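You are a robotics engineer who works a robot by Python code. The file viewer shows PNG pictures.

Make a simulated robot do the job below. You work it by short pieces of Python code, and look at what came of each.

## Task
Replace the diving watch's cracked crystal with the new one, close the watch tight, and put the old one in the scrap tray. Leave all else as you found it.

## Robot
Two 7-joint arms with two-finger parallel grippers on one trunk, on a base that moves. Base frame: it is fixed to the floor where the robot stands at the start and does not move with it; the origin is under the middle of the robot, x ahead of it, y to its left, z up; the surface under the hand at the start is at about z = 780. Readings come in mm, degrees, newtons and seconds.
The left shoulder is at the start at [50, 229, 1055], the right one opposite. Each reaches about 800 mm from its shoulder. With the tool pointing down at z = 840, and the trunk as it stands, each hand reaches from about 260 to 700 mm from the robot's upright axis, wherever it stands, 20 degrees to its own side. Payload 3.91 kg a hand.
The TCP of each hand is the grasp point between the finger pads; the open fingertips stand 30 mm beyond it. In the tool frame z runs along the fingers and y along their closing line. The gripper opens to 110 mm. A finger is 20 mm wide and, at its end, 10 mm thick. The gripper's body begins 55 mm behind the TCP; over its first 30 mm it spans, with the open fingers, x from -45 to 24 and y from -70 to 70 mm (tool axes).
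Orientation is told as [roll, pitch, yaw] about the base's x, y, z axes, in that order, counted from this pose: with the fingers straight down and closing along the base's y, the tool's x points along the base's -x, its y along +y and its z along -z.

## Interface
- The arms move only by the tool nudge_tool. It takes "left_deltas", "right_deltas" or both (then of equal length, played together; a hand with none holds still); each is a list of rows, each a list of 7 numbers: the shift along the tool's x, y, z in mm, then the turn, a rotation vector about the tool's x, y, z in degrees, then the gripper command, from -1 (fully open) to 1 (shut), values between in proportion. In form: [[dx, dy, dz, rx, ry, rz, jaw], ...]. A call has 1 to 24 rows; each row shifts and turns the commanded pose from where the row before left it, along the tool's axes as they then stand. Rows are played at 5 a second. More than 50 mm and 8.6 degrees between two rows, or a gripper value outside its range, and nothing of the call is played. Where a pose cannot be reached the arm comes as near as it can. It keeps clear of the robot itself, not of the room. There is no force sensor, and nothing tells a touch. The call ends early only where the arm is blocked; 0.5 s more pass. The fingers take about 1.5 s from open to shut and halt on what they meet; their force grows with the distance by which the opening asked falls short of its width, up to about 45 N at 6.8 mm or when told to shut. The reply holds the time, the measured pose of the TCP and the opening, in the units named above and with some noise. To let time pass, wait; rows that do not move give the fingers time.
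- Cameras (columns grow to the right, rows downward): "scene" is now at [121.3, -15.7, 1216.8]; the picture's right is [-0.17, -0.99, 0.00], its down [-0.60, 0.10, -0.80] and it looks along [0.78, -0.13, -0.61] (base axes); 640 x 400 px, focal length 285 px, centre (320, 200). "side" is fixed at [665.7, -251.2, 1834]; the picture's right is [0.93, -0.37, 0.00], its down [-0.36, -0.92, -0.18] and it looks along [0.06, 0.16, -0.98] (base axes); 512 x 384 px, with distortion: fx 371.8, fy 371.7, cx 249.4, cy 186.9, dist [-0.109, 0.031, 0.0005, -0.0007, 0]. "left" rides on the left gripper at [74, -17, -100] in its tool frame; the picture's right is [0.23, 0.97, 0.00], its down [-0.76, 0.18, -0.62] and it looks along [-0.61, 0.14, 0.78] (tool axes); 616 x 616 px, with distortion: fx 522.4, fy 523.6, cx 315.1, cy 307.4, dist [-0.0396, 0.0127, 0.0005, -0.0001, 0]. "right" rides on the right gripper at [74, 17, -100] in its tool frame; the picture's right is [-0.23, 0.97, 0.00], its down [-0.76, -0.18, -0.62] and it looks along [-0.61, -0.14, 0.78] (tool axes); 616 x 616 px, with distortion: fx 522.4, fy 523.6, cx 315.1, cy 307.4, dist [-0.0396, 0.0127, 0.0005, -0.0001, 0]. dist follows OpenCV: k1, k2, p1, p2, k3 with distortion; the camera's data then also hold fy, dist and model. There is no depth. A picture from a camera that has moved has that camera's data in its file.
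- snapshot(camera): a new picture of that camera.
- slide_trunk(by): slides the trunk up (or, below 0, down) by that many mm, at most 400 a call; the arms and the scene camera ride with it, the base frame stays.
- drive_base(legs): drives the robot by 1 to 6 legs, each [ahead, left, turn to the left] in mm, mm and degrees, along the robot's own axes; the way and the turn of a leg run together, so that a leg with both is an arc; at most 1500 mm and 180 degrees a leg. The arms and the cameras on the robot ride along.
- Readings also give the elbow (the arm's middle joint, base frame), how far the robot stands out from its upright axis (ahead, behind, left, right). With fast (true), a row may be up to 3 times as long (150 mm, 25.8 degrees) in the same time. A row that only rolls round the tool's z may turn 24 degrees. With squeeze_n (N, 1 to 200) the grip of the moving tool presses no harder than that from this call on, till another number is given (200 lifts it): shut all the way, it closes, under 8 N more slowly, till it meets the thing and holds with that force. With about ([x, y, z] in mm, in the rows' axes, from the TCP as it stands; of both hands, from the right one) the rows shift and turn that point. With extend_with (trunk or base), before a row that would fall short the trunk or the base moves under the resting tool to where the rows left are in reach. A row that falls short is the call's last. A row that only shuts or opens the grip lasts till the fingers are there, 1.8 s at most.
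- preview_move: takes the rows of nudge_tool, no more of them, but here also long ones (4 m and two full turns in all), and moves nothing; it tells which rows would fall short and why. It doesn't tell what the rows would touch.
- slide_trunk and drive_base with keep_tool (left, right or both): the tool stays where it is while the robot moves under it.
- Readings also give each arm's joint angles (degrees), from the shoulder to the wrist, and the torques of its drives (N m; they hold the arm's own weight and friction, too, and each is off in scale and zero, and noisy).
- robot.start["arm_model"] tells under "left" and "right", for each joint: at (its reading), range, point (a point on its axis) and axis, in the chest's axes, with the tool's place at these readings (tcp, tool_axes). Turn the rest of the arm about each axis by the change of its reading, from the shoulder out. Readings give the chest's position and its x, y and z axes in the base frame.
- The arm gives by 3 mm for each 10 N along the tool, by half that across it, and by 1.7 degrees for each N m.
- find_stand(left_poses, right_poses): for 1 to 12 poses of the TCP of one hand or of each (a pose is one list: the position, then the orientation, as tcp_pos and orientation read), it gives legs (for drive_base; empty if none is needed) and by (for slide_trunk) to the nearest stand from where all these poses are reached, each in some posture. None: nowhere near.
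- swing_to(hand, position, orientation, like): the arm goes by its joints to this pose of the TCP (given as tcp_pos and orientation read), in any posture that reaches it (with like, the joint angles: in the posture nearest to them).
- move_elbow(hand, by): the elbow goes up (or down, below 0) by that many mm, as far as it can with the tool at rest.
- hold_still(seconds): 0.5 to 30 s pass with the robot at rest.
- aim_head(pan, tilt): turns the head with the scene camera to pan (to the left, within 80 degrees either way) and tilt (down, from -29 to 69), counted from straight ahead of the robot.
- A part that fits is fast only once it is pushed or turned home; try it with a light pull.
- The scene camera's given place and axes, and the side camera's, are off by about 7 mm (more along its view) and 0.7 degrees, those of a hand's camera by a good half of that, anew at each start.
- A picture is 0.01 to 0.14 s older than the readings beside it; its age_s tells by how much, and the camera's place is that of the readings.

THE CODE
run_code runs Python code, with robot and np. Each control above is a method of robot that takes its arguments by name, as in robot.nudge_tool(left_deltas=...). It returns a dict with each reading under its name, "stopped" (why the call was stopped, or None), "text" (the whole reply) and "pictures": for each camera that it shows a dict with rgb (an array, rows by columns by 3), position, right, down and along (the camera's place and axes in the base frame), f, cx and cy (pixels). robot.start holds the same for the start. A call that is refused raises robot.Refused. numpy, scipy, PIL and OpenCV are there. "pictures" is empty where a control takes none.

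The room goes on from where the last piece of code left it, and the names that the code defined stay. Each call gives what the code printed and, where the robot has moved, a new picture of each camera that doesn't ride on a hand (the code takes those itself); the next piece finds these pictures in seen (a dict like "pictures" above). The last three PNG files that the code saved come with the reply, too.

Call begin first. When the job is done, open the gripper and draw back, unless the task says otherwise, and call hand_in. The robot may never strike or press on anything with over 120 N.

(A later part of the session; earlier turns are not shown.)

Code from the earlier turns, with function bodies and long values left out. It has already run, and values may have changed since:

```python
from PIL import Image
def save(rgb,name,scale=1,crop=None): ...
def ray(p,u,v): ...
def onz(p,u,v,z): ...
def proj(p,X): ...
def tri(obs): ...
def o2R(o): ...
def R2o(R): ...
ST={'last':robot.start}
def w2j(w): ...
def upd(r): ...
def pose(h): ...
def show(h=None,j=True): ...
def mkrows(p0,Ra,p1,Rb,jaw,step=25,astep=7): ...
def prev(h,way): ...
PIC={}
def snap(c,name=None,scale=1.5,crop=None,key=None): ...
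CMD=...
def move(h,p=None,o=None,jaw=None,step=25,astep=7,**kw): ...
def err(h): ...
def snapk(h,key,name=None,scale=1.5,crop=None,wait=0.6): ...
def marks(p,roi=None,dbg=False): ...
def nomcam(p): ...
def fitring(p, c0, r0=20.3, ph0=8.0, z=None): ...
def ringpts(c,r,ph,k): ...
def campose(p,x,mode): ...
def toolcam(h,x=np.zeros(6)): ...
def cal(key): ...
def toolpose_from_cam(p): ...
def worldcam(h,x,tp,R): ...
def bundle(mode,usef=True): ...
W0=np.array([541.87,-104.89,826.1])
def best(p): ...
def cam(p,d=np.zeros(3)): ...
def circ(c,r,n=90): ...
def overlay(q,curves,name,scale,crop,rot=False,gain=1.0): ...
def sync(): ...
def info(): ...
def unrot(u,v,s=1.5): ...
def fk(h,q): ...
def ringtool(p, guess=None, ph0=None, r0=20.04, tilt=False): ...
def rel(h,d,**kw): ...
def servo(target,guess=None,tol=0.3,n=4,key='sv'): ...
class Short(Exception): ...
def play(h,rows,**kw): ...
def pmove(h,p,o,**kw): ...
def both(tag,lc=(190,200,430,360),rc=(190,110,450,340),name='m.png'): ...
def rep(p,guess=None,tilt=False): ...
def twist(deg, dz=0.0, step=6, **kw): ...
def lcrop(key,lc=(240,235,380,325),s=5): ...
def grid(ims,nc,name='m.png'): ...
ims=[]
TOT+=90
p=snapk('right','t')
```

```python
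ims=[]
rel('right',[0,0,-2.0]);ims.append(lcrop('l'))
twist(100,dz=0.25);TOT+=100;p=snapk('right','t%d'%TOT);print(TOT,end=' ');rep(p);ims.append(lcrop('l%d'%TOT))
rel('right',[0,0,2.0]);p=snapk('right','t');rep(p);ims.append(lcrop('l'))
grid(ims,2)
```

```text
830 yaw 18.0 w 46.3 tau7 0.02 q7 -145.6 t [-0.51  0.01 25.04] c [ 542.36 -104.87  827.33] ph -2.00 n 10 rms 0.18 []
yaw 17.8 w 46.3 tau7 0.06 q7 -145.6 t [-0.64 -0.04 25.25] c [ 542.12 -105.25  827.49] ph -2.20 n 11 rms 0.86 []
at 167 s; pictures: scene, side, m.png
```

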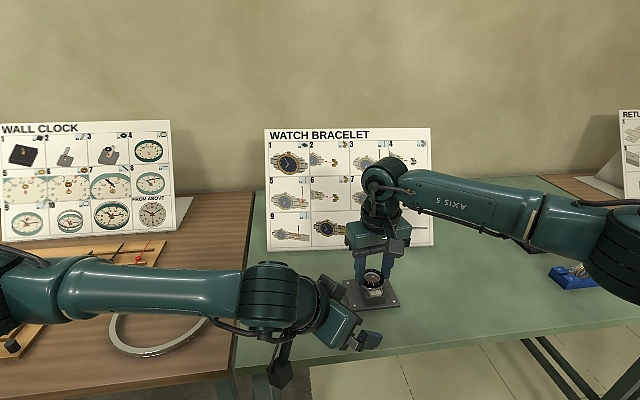

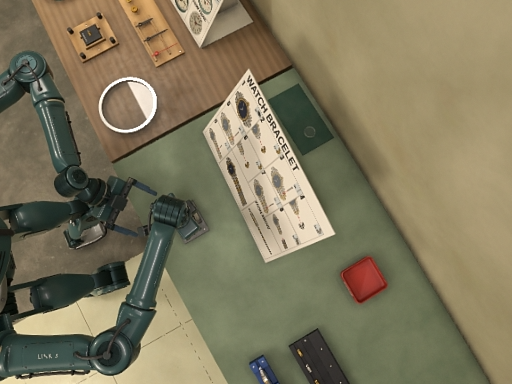

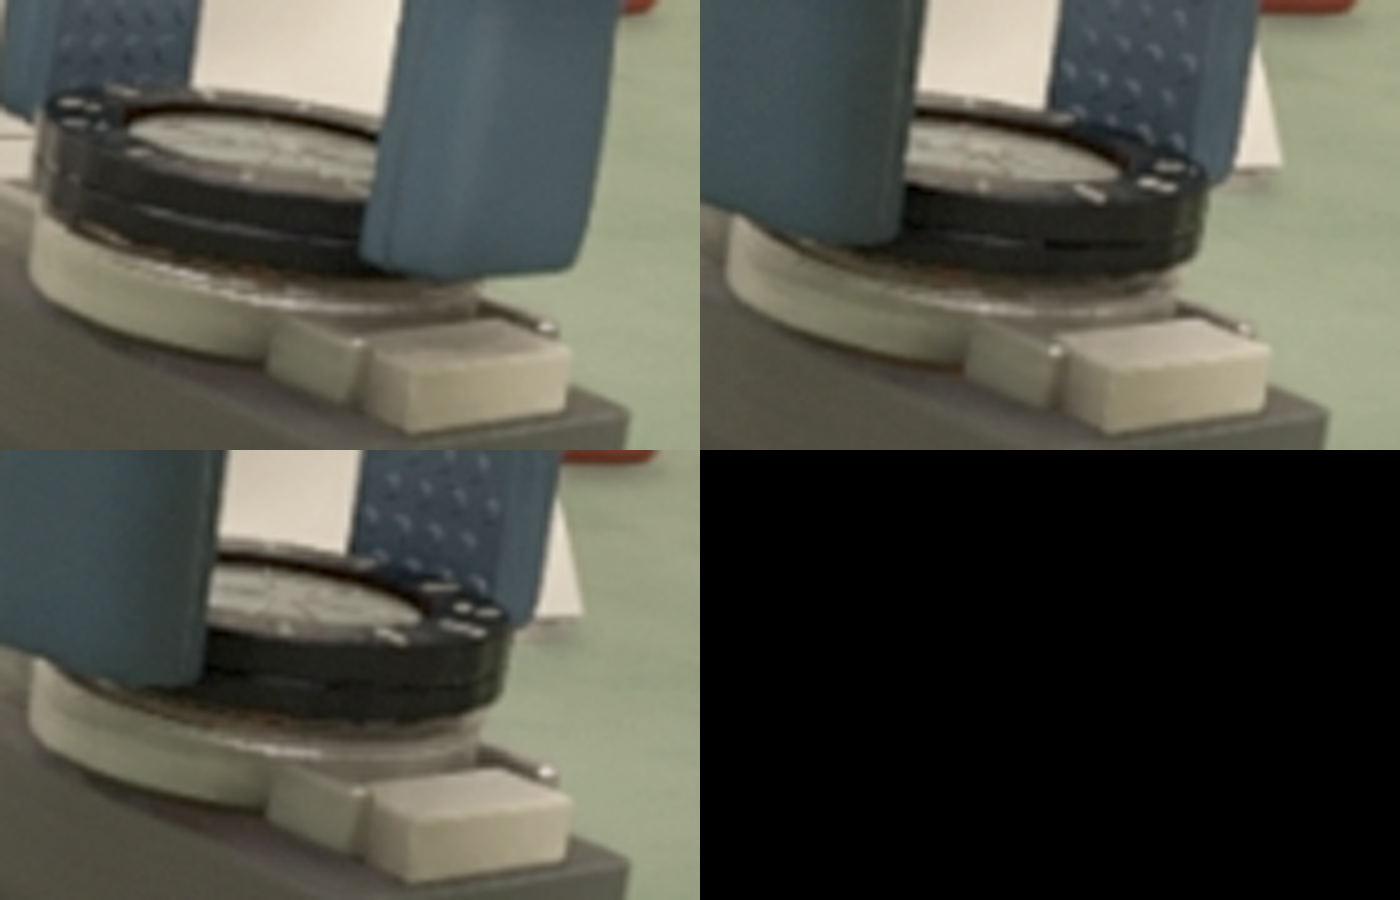

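```python
ims=[]
rel('right',[0,0,-1.3]);ims.append(lcrop('l'))
play('right',[[0,0,0,0,0,0,w2j(58)]]);p=snapk('right','t');rep(p)
rel('right',[0,0,4])
twist(-280,step=18)
servo([0,0,-25.2],n=3,tol=0.4)
play('right',[[0,0,0,0,0,0,1]])
p=snapk('right','t');rep(p);ims.append(lcrop('l'));err('right')
twist(90,dz=0.2);TOT+=90;p=snapk('right','t%d'%TOT);print(TOT,end=' ');rep(p);ims.append(lcrop('l%d'%TOT))
rel('right',[0,0,2.2]);p=snapk('right','t');rep(p);ims.append(lcrop('l'))
grid(ims,2)
```

```text
yaw 18.0 w 58.2 tau7 0.09 q7 -145.3 t [ 1.01 -0.7  25.59] c [ 542.1  -105.41  827.79] ph -2.23 n 12 rms 0.15 []
off [ -0.14   0.06 -28.85] c [ 542.61 -105.43  827.48] ph -2.27 n 10 rms 0.31
off [ -0.13   0.16 -25.92] c [ 542.24 -105.25  828.21] ph -2.23 n 9 rms 0.17
off [ -0.18   0.03 -25.76] c [ 542.24 -105.37  828.48] ph -2.20 n 10 rms 0.68
yaw 97.7 w 46.6 tau7 0.1 q7 134.8 t [-0.16  0.05 26.  ] c [ 542.23 -104.12  827.92] ph -2.29 n 9 rms 0.14 []
right cmd [ 542.28 -105.94  856.37] [ 0.  0. 98.] meas-cmd [-0.18  0.14 -2.17] [ 0.03 -0.2  -0.3 ]
920 yaw -172.1 w 46.6 tau7 0.02 q7 44.5 t [-0.43 -0.06 26.43] c [ 540.81 -105.34  827.7 ] ph -2.18 n 12 rms 0.54 []
yaw -172.3 w 46.6 tau7 0.07 q7 44.6 t [-0.44 -0.06 26.45] c [ 542.05 -104.33  828.7 ] ph -2.37 n 12 rms 0.57 []
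at 182 s; pictures: scene, side, m.png
```

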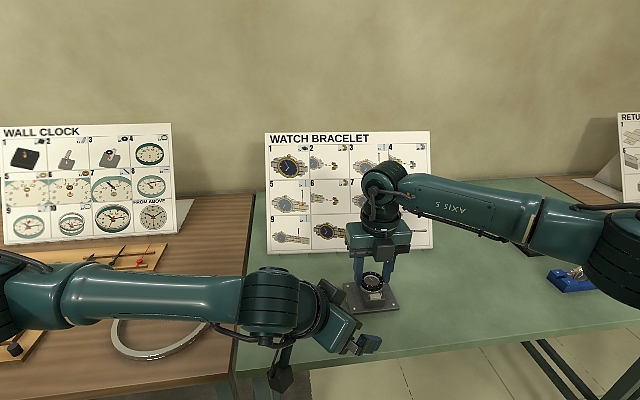

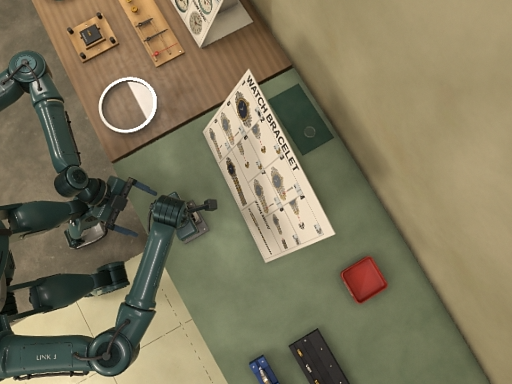

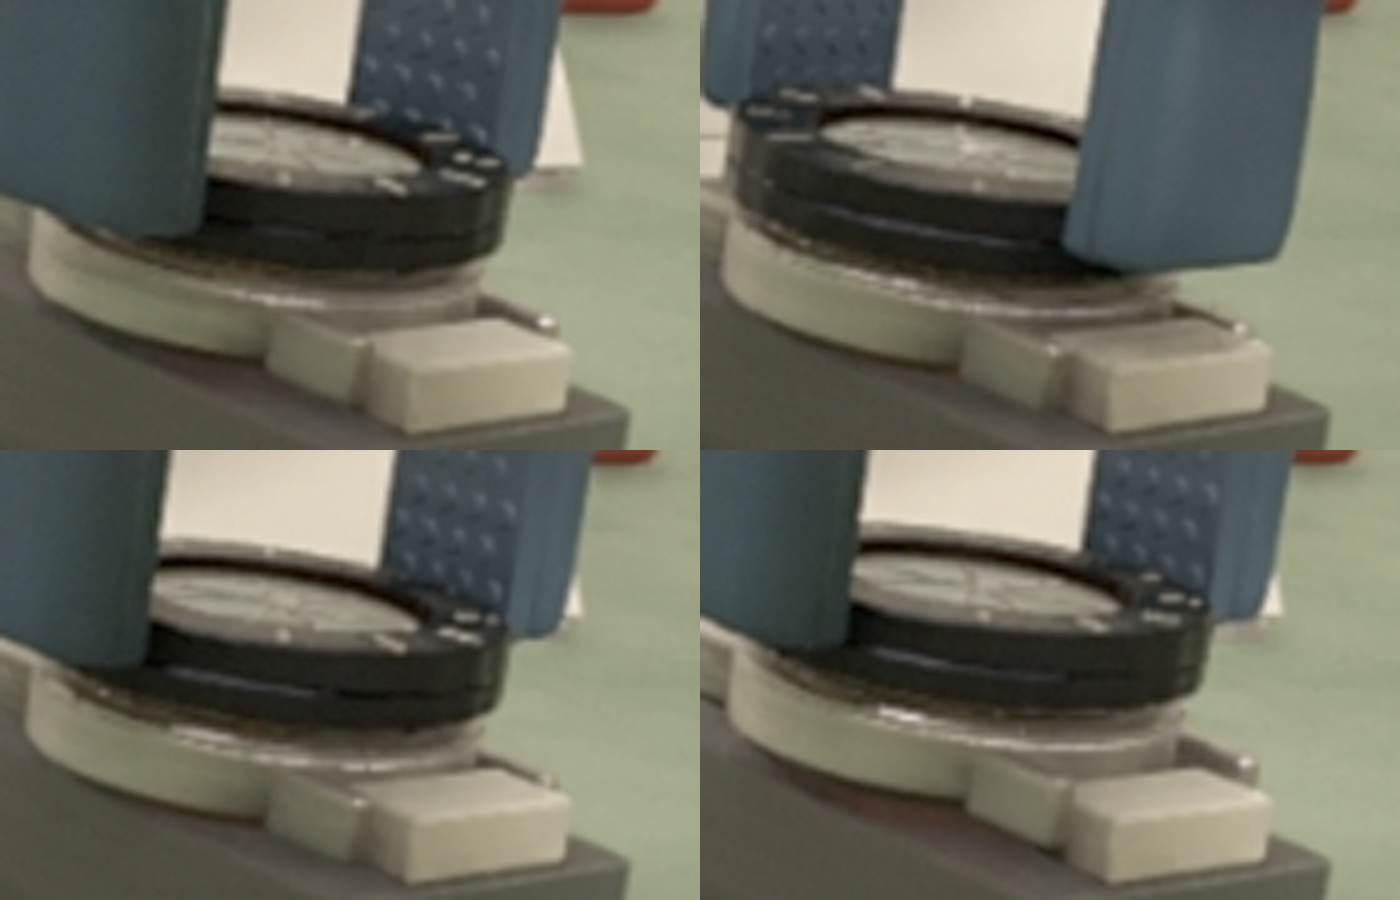

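```python
ims=[]
rel('right',[0,0,-2.4]);ims.append(lcrop('l'))
twist(90,dz=0.25);TOT+=90;p=snapk('right','t%d'%TOT);print(TOT,end=' ');rep(p);ims.append(lcrop('l%d'%TOT))
rel('right',[0,0,2.2]);p=snapk('right','t');rep(p);ims.append(lcrop('l'))
grid(ims,2);info()
```

```text
1010 yaw -82.4 w 46.5 tau7 -0.02 q7 -45.5 t [-0.13 -0.04 25.99] c [ 541.35 -104.12  828.32] ph -2.47 n 12 rms 0.10 []
yaw -82.4 w 46.5 tau7 0.02 q7 -45.5 t [-0.15 -0.04 26.02] c [ 541.35 -104.14  828.4 ] ph -2.45 n 12 rms 0.11 []
{'robot x, y, heading': [0.1, 3.0, 0.0], 'stands out': [602.0, 295.0, 411.0, 391.0], 'chest position': [-0.9, -0.0, 1072.3], 'trunk travel left (down, up)': [-293.0, 210.0]}
at 188 s; pictures: scene, side, m.png
```

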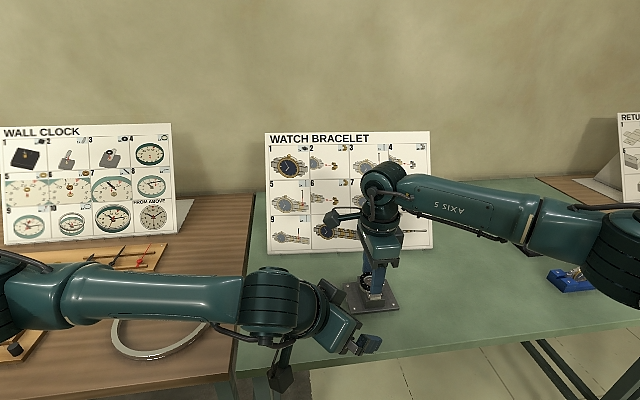

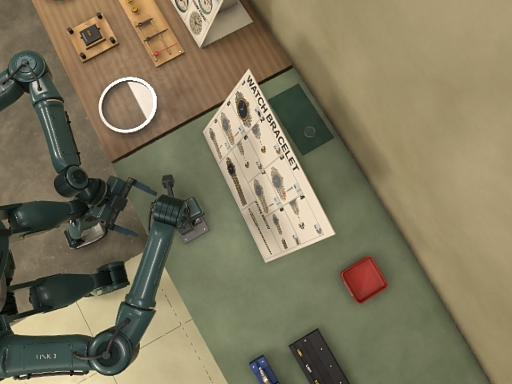

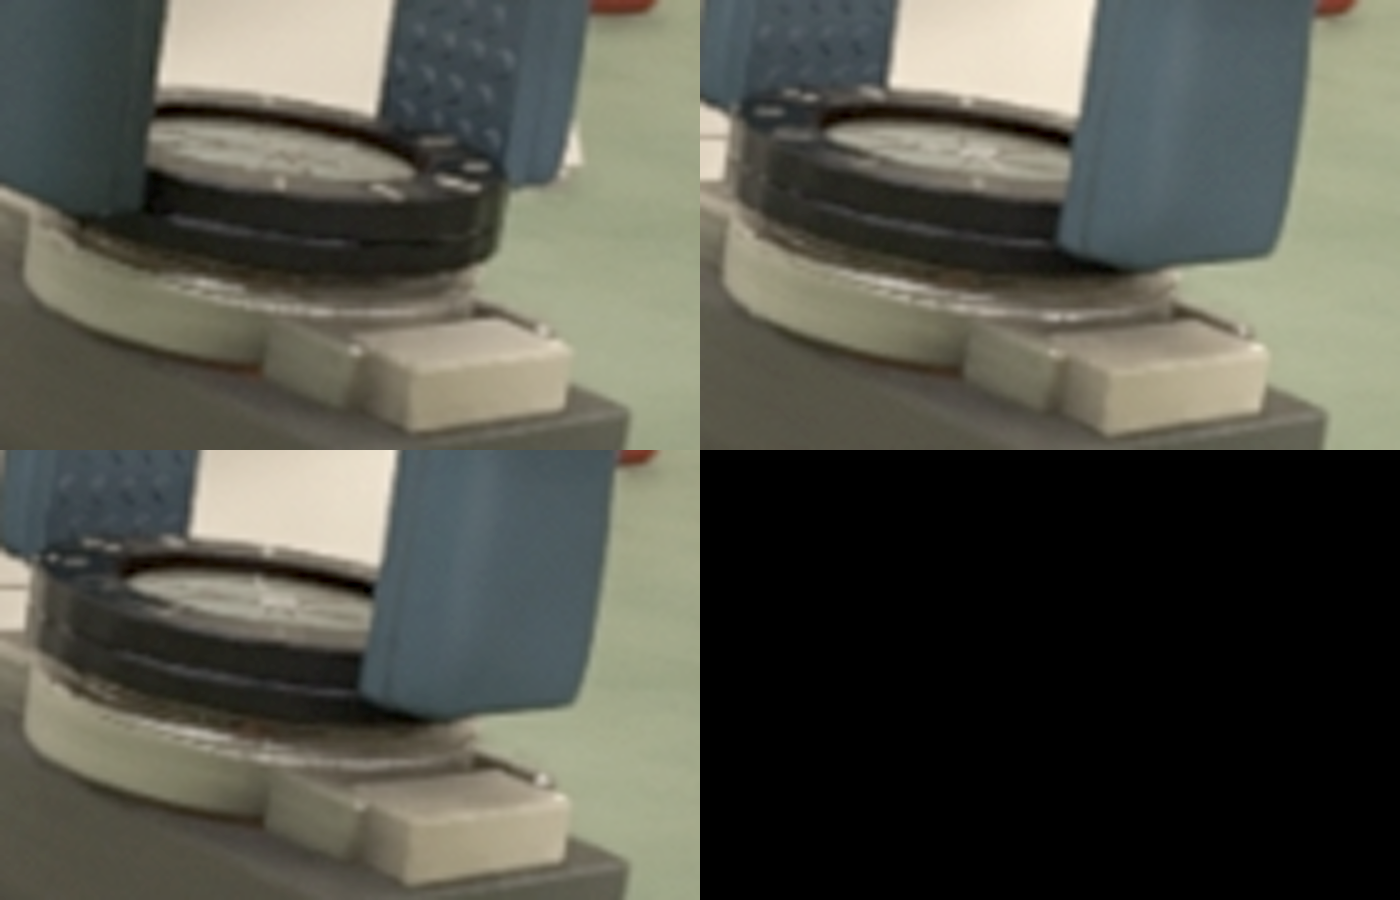

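```python
ims=[lcrop('l')]
rel('right',[0,0,1.5]);p=snapk('right','t');rep(p);ims.append(lcrop('l'));err('right')
grid(ims,2)
```

```text
yaw -82.4 w 46.5 tau7 0.04 q7 -45.5 t [-0.14 -0.04 26.  ] c [ 541.41 -104.15  828.46] ph -2.43 n 12 rms 0.12 []
right cmd [ 542.28 -105.94  860.32] [  0.   0. -82.] meas-cmd [-0.48  1.94 -4.82] [-0.04  0.3  -0.2 ]
at 189 s; pictures: scene, side, m.png
```

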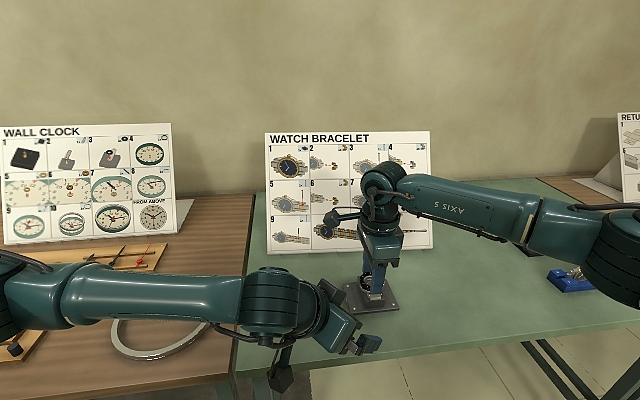

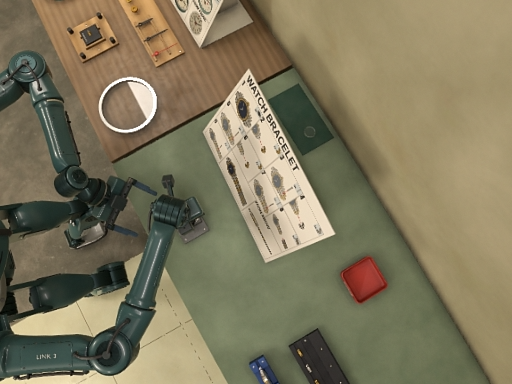

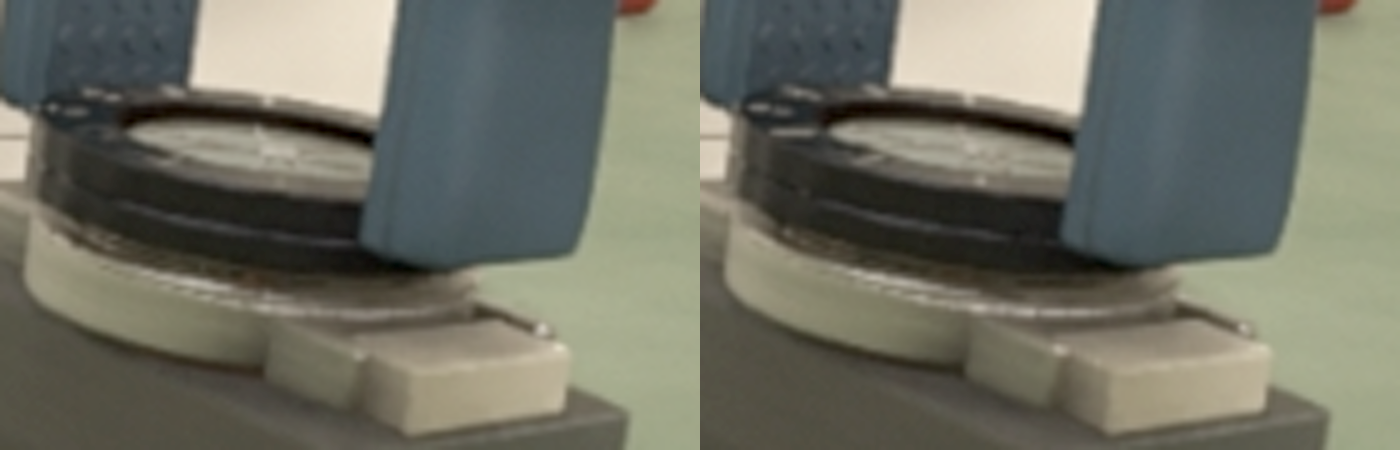

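```python
print(ST['last']['right_joint torques'],ST['last']['right_joint angles'])
ims=[]
rel('right',[0,0,-3.5]);ims.append(lcrop('l'));err('right');print(ST['last']['right_joint torques'],ST['last']['right_joint angles'])
twist(100,dz=0.25);TOT+=100;p=snapk('right','t%d'%TOT);print(TOT,end=' ');rep(p);ims.append(lcrop('l%d'%TOT));err('right');print(ST['last']['right_joint torques'])
rel('right',[0,0,2.5]);p=snapk('right','t');rep(p);ims.append(lcrop('l'));err('right');print(ST['last']['right_joint torques'])
grid(ims,2);info()
```

```text
[12.27, 1.14, 4.94, -0.7, -0.47, -0.42, 0.04] [87.5, 22.4, -91.3, 74.5, -91.4, 87.5, -45.5]
right cmd [ 542.28 -105.94  856.82] [  0.   0. -82.] meas-cmd [-0.58  1.94 -1.42] [-0.03  0.2  -0.2 ]
[10.74, 0.92, 3.7, -1.21, -0.46, -0.82, 0.02] [87.5, 22.4, -91.3, 74.5, -91.5, 87.4, -45.5]
1110 yaw 17.5 w 46.5 tau7 0.04 q7 -145.3 t [-0.17 -0.01 26.19] c [ 542.43 -104.71  828.41] ph 7.48 n 11 rms 0.26 []
right cmd [ 542.28 -105.94  857.07] [ 0.  0. 18.] meas-cmd [-0.68  1.74 -1.47] [-0.1  -0.03 -0.3 ]
[10.16, 0.77, 3.68, -0.32, -0.15, -0.28, 0.04]
yaw 17.6 w 46.5 tau7 0.13 q7 -145.5 t [-0.21 -0.02 26.28] c [ 541.8  -104.82  828.59] ph 7.60 n 11 rms 0.25 []
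right cmd [ 542.28 -105.94  859.57] [ 0.  0. 18.] meas-cmd [-0.48  1.64 -3.87] [-0.16  0.16 -0.3 ]
[11.28, 0.94, 4.43, -1.24, -0.27, -0.5, 0.13]
{'robot x, y, heading': [0.1, 3.0, 0.0], 'stands out': [591.0, 295.0, 411.0, 392.0], 'chest position': [-0.9, -0.0, 1072.3], 'trunk travel left (down, up)': [-293.0, 210.0]}
at 194 s; pictures: scene, side, m.png
```

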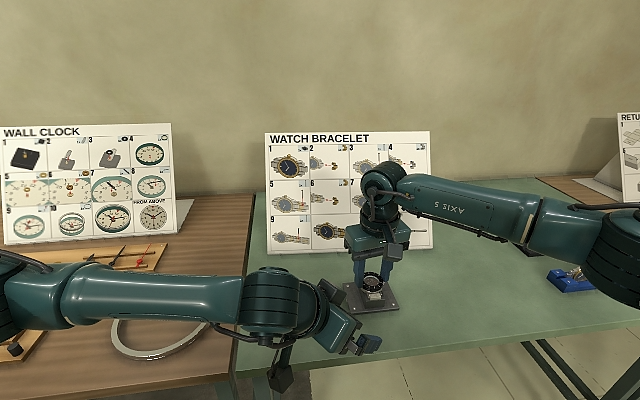

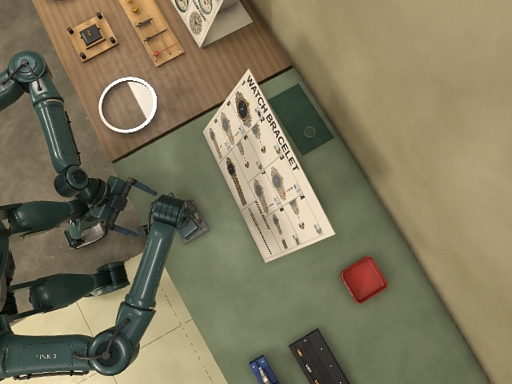

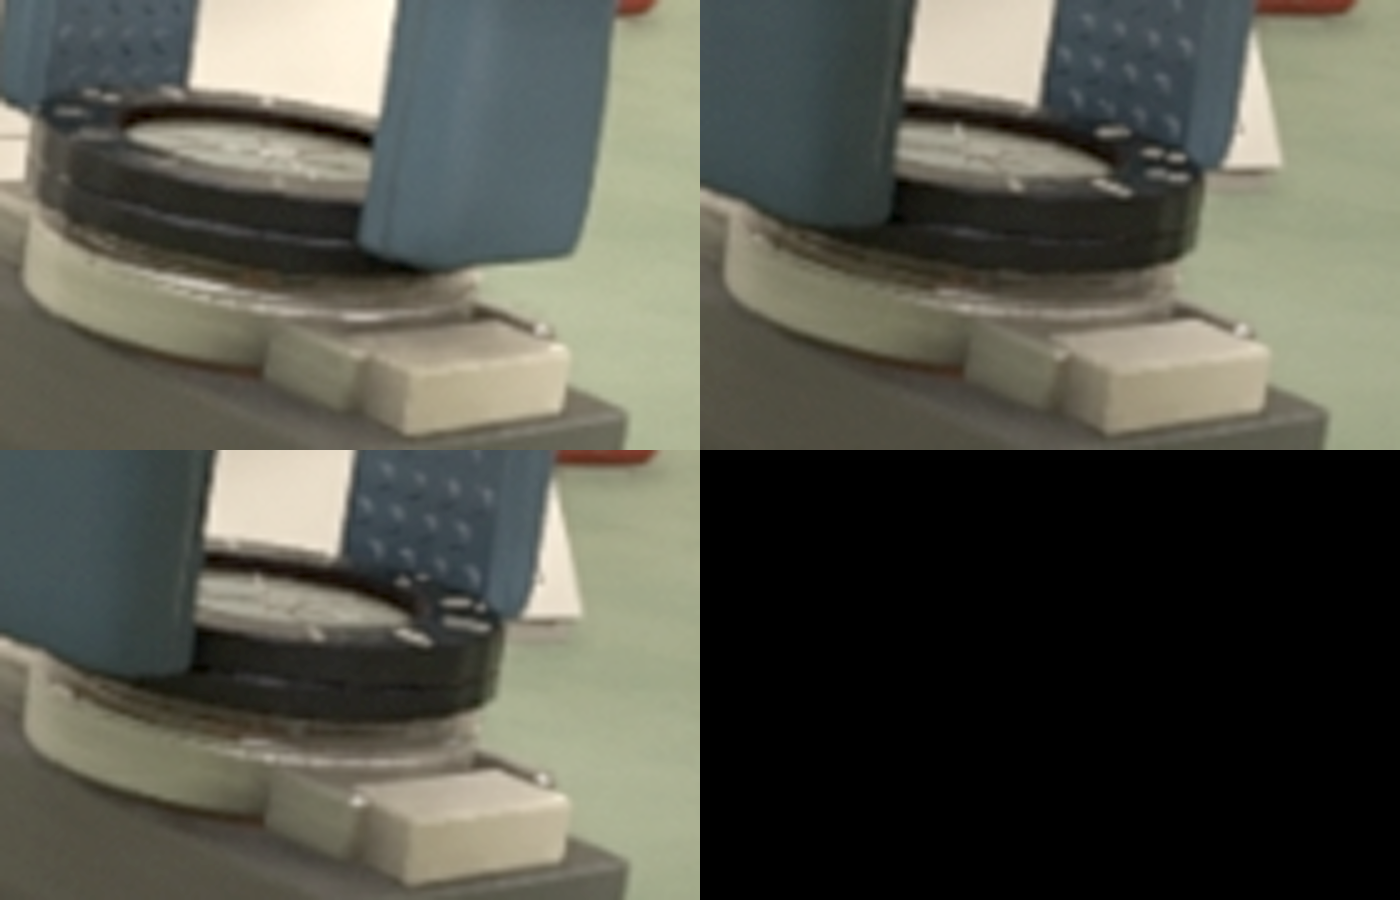

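```python
ims=[lcrop('l')]
rel('right',[0,0,2]);p=snapk('right','t');rep(p);ims.append(lcrop('l'));err('right');print(ST['last']['right_joint torques'])
grid(ims,2)
```

```text
yaw 17.5 w 46.5 tau7 0.09 q7 -145.2 t [-0.16 -0.01 26.18] c [ 543.06 -105.41  830.74] ph 7.49 n 11 rms 0.28 []
right cmd [ 542.28 -105.94  861.57] [ 0.  0. 18.] meas-cmd [ 0.42  0.34 -3.97] [-0.13  0.06 -0.4 ]
[11.6, 1.03, 3.96, -0.75, -0.11, -0.19, 0.09]
at 196 s; pictures: scene, side, m.png
```

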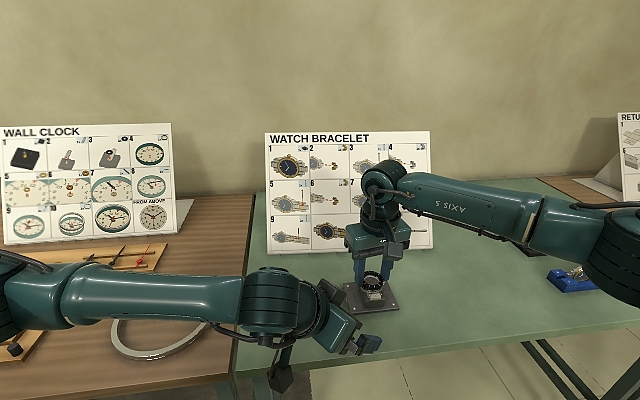

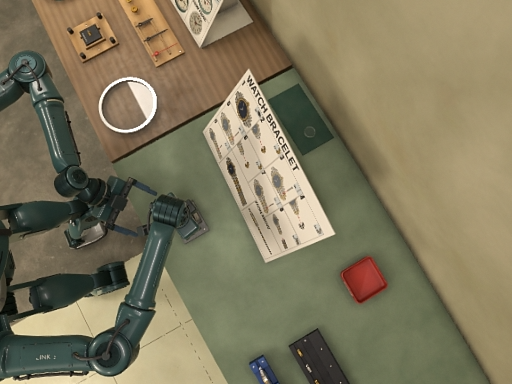

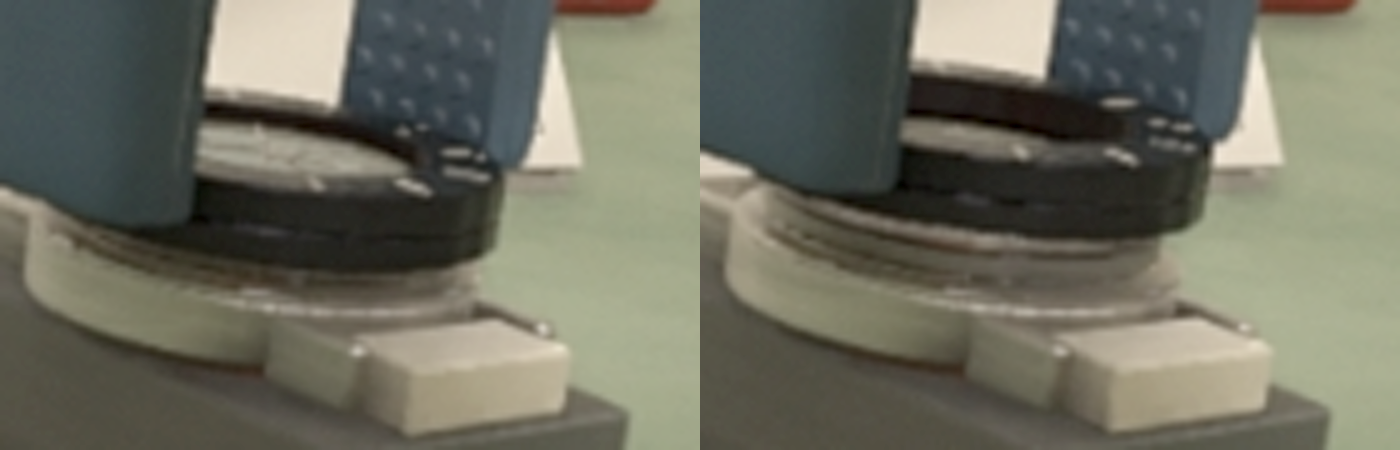

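```python
rel('right',[0,0,6],step=2);rel('right',[0,0,14],step=5)
pr,_=both('o1',lc=(220,220,400,380),rc=(190,60,450,340));rep(pr,W0+[0,0,25]);err('right')
```

```text
yaw 17.5 w 46.5 tau7 0.16 q7 -145.1 t [-0.14  0.01 26.15] c [ 541.4  -105.47  850.  ] ph 7.49 n 11 rms 0.22 []
right cmd [ 542.28 -105.94  881.57] [ 0.  0. 18.] meas-cmd [-1.18  0.04 -4.17] [-0.13  0.06 -0.4 ]
at 198 s; pictures: scene, side, m.png
```

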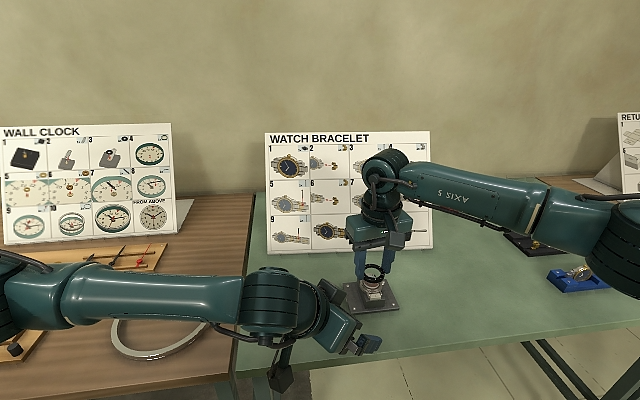

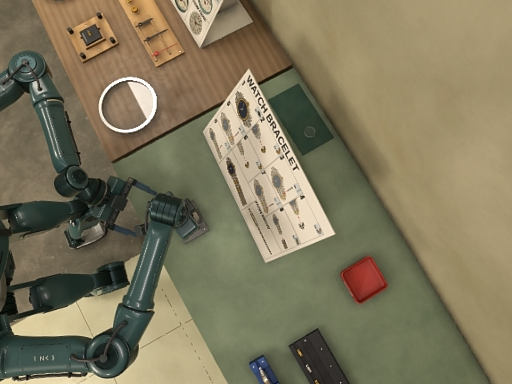

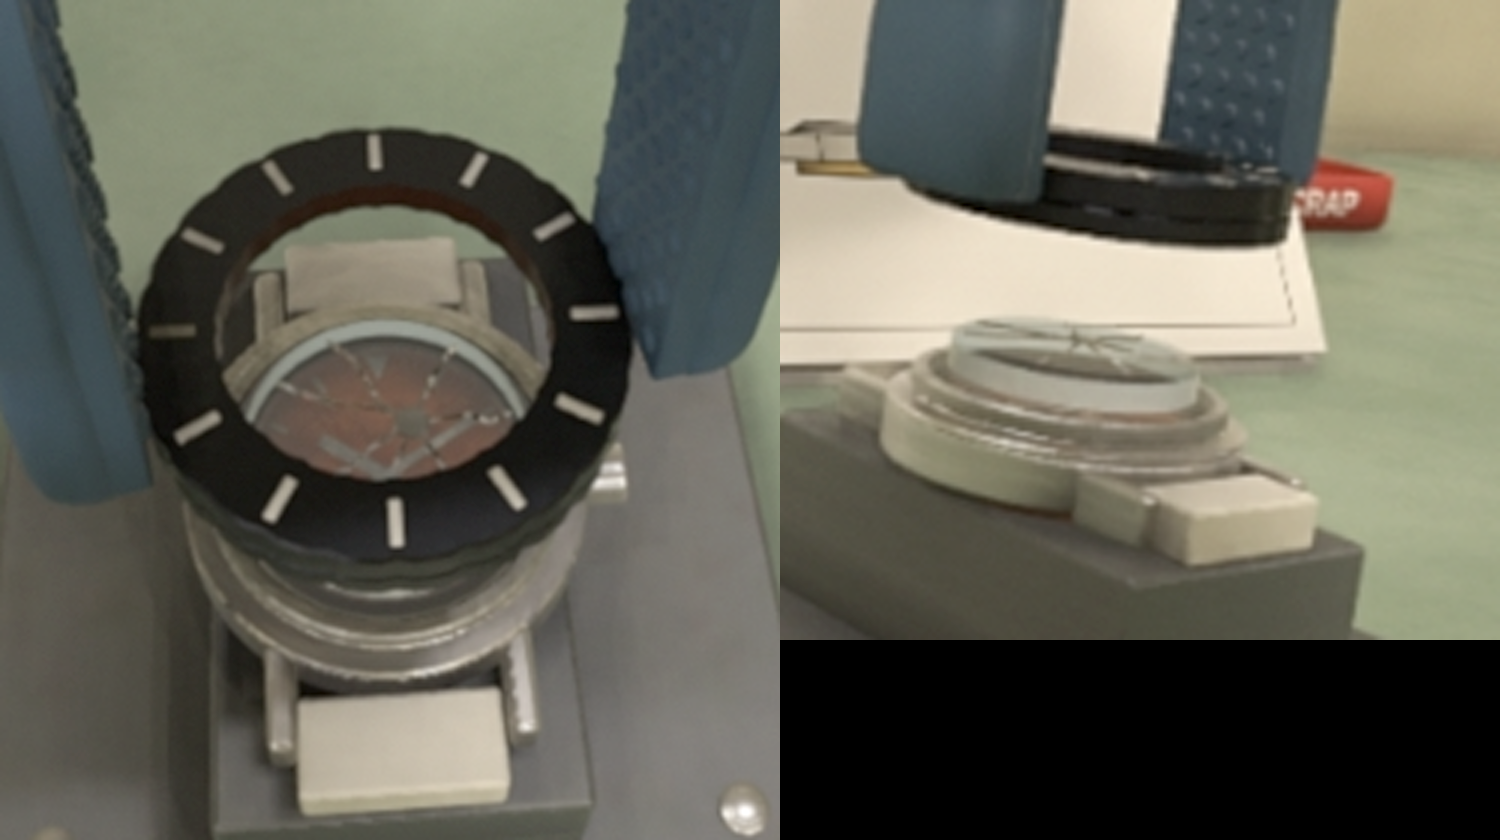

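```python
q=cam(PIC['w4']);q0=cam(PIC['c0']);q1=cam(PIC['c1'])
save(PIC['w4']['rgb'],'a.png',10,(55,45,125,115));save(PIC['c0']['rgb'],'b.png',10,(70,10,140,80));save(PIC['c1']['rgb'],'c.png',10,(140,50,210,120))
grid([np.array(Image.open(n)) for n in('a.png','b.png','c.png')],3)
```

```text
at 198 s; pictures: a.png, b.png, c.png
```

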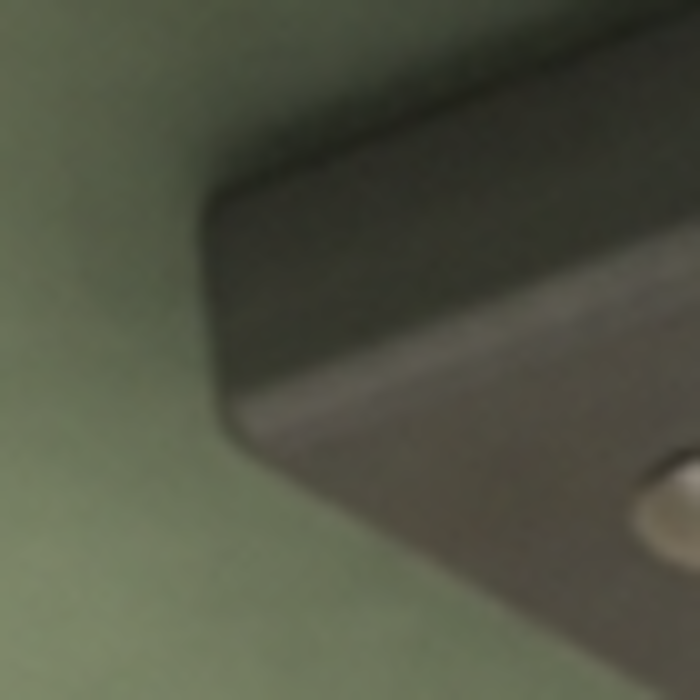

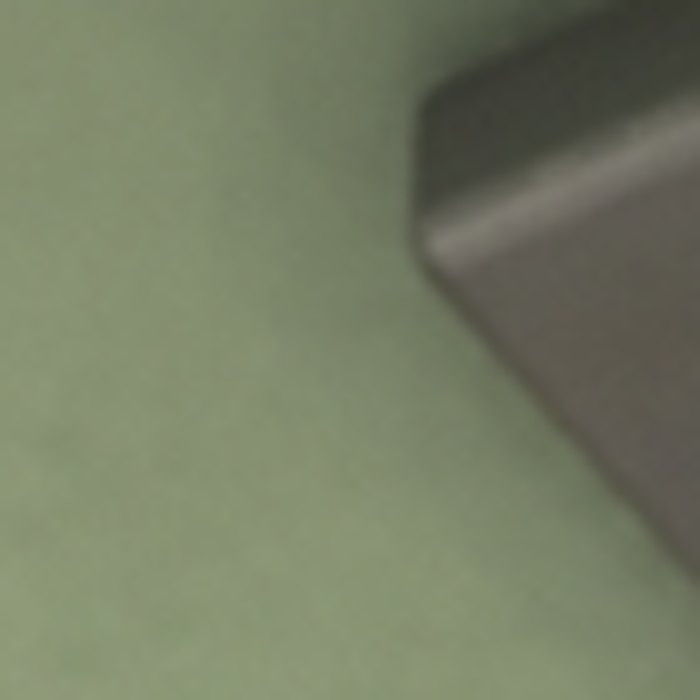

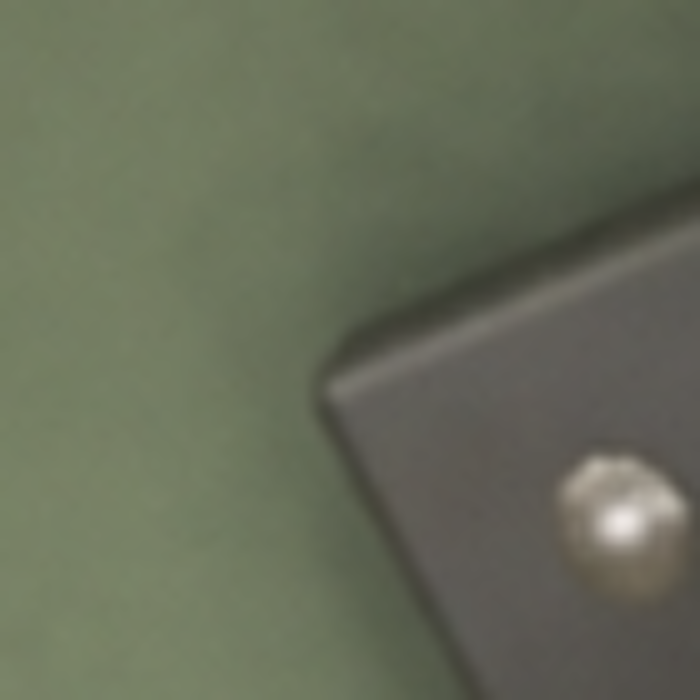

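```python
def px(u,v,s,x0,y0): return (u+.5)/s-.5+x0,(v+.5)/s-.5+y0
print('top',tri([(q,*px(220,432,10,55,45)),(q0,*px(415,258,10,70,10)),(q1,*px(315,395,10,140,50))]))
print('bot',tri([(q,*px(198,203,10,55,45)),(q0,*px(420,97,10,70,10)),(q1,*px(345,338,10,140,50))]))
rel('right',[0,0,15])
move('right',[535,-225,895],[0,0,8]);move('right',[535,-225,835],None)
p=snapk('right','t','m.png');rep(p,np.array([535,-225,805.]));err('right');print(ST['last']['right_joint torques'])
```

```text
top (array([ 510.57, -159.23,  786.97]), [0.1, 0.2, 0.2])
bot (array([ 510.05, -159.  ,  780.69]), [0.1, 0.1, 0.0])
yaw 7.7 w 46.5 tau7 0.06 q7 -145.4 t [-0.4  -0.05 26.59] c [ 534.88 -224.76  802.81] ph -2.45 n 12 rms 0.31 []
right cmd [ 535. -225.  835.] [0. 0. 8.] meas-cmd [-0.3 -0.3 -5.1] [-0.  -0.  -0.1]
[10.25, 1.64, 4.4, 0.11, -0.08, -0.16, 0.06]
at 202 s; pictures: scene, side, m.png
```

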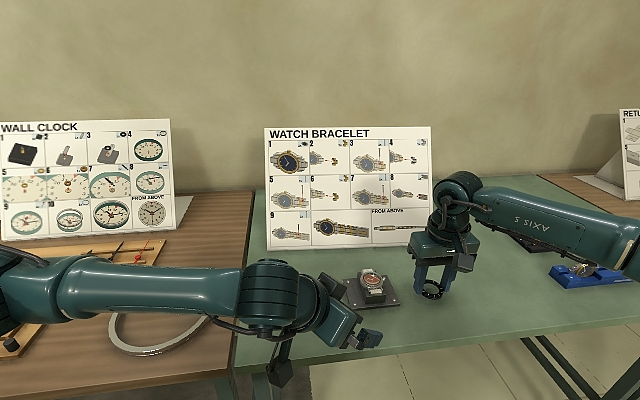

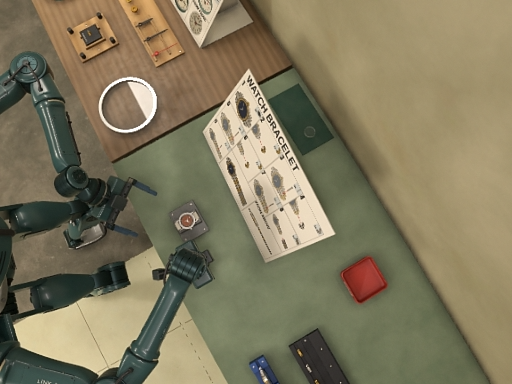

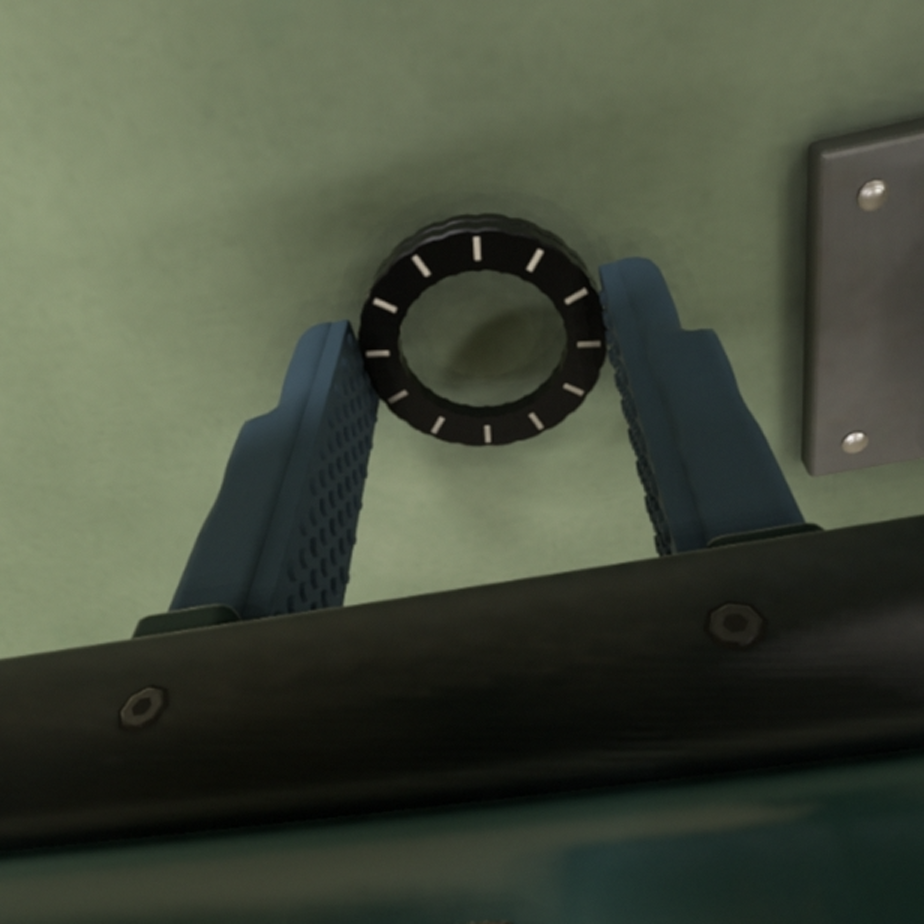

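```python
rel('right',[0,0,-12],step=4)
for i in range(4):
    rel('right',[0,0,-1.5]);p=snapk('right','t');f=ringtool(p,np.array([535,-225,790.]));print(CMD['right'][0][2],best(p)[0],f['t'],f['c'],ST['last']['right_joint torques'])
```

```text
821.5000000000016 [ 534.67 -224.01  817.73] [-0.38 -0.05 26.56] [ 535.01 -223.98  791.17] [11.0, 1.41, 4.46, 0.18, -0.09, -0.07, 0.06]
820.0000000000016 [ 535.08 -224.05  816.13] [-0.34 -0.04 26.49] [ 535.42 -224.05  789.64] [10.38, 1.24, 3.41, -0.05, -0.09, -0.1, 0.07]
818.5000000000016 [ 534.07 -223.57  815.92] [-0.35 -0.04 26.51] [ 534.41 -223.55  789.41] [10.66, 1.87, 4.68, 0.4, -0.16, -0.18, 0.02]
817.0000000000016 [ 535.3  -222.98  812.8 ] [-0.37 -0.04 26.54] [ 535.64 -222.94  786.26] [10.98, 0.83, 4.24, 0.33, -0.05, -0.2, 0.13]
at 208 s; pictures: scene, side
```

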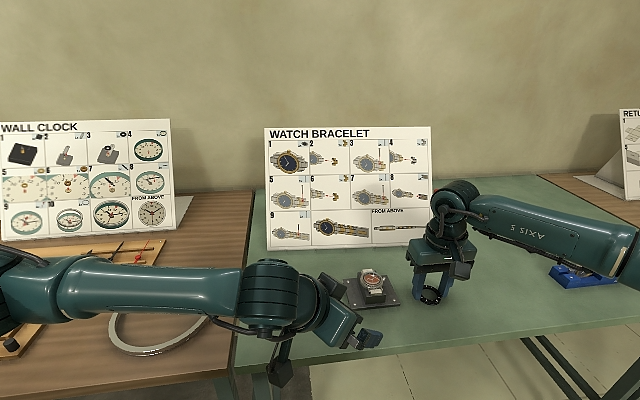

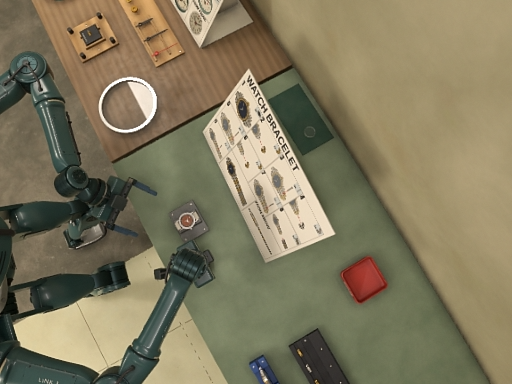

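```python
for i in range(2):
    rel('right',[0,0,-1.2]);p=snapk('right','t');f=ringtool(p,np.array([535,-225,788.]));print(CMD['right'][0][2],best(p)[0],f['t'],f['c'],ST['last']['right_joint torques'])
rel('right',[0,0,1.0])
play('right',[[0,0,0,0,0,0,w2j(62)]])
p=snapk('right','t');rep(p,np.array([535,-225,787.]))
rel('right',[0,0,25],step=8)
p=snapk('right','t','m.png');f=rep(p,np.array([535,-225,787.]),tilt=True);BZ=f['c'];err('right')
```

```text
815.8000000000015 [ 534.03 -223.77  813.72] [-0.33 -0.04 26.46] [ 534.37 -223.79  787.25] [9.67, 1.7, 3.68, -0.08, -0.02, -0.21, 0.02]
814.6000000000015 [ 534.   -223.71  813.69] [-0.32 -0.03 26.45] [ 534.34 -223.76  787.24] [9.58, 1.87, 3.29, 0.08, 0.01, -0.27, 0.07]
yaw 7.7 w 62.4 tau7 0.02 q7 -145.5 t [-0.25  0.14 25.25] c [ 534.98 -223.23  786.23] ph -2.38 n 12 rms 0.07 []
yaw 7.8 w 62.4 tau7 0.09 q7 -145.3 t [ 0.22 -0.2  49.44] c [ 535.01 -223.44  787.  ] ph -2.32 n 12 rms 0.08 [0.01 0.29]
right cmd [ 535.  -225.   840.6] [0. 0. 8.] meas-cmd [ 0.9  2.  -3.9] [-0.1  -0.01 -0.2 ]
at 214 s; pictures: scene, side, m.png
```

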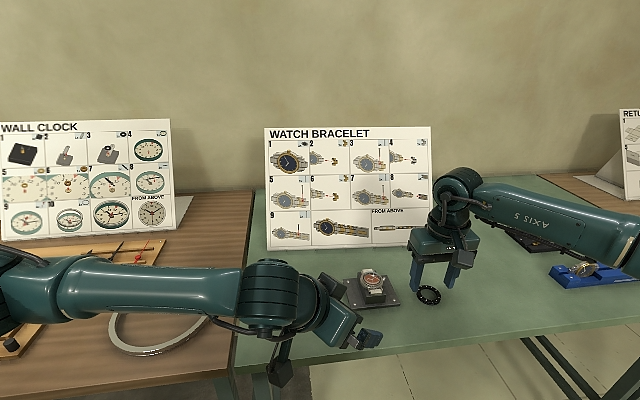

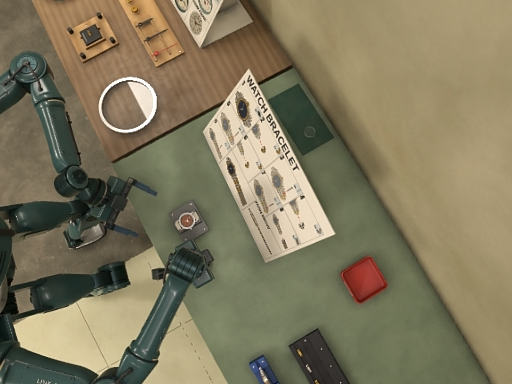

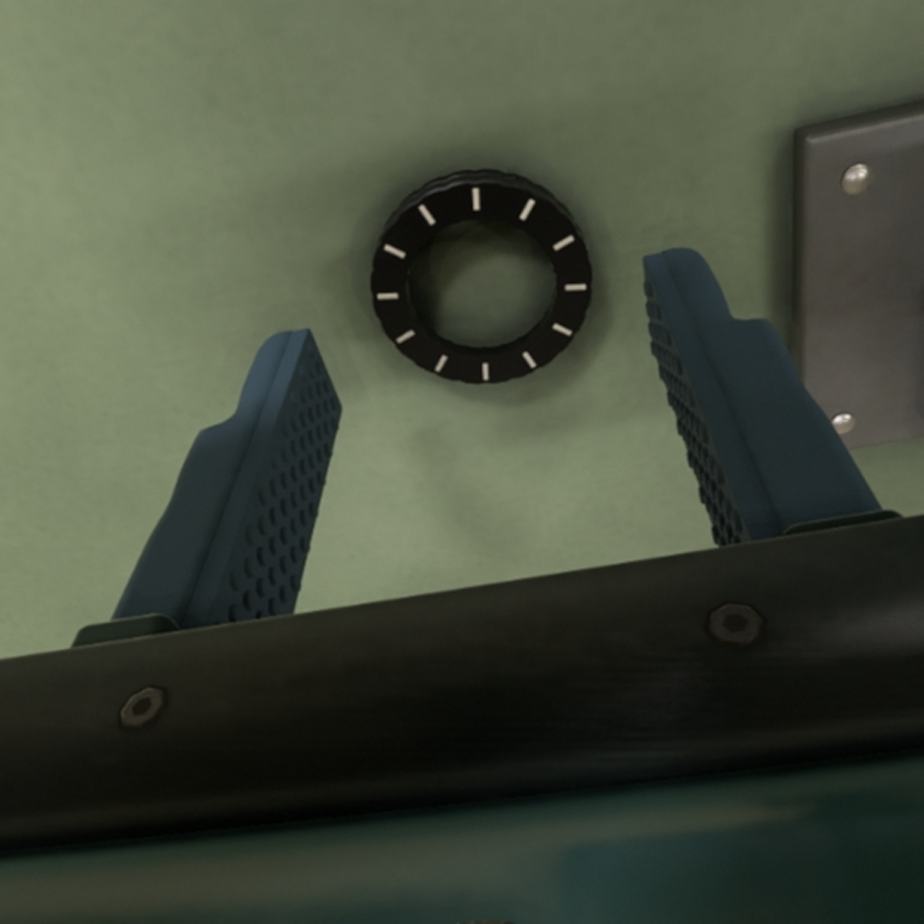

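```python
CMD['right']=(CMD['right'][0]+[0,1.3,-4],CMD['right'][1])
move('right',[535,-222,890],None);move('right',[542,-105,890],None);move('right',[542,-105,864],None)
snapk('right','k0');err('right')
move('right',None,[0,0,-82],astep=18);snapk('right','k1')
move('right',None,[0,0,-172],astep=18);snapk('right','k2')
move('right',None,[0,0,-82],astep=18);move('right',None,[0,0,8],astep=18)
for i,k in enumerate(['k0','k1','k2']):
    overlay(cam(PIC[k]),[circ(W0-[0,0,0.8],16),circ(W0-[0,0,4],20)],'o%d.png'%i,6,(230,110,410,300),True,1.2)
```

```text
right cmd [ 542. -105.  864.] [0. 0. 8.] meas-cmd [0.5 0.4 0.8] [-0.1  -0.01 -0.3 ]
at 225 s; pictures: scene, side, o0.png, o1.png, o2.png
```

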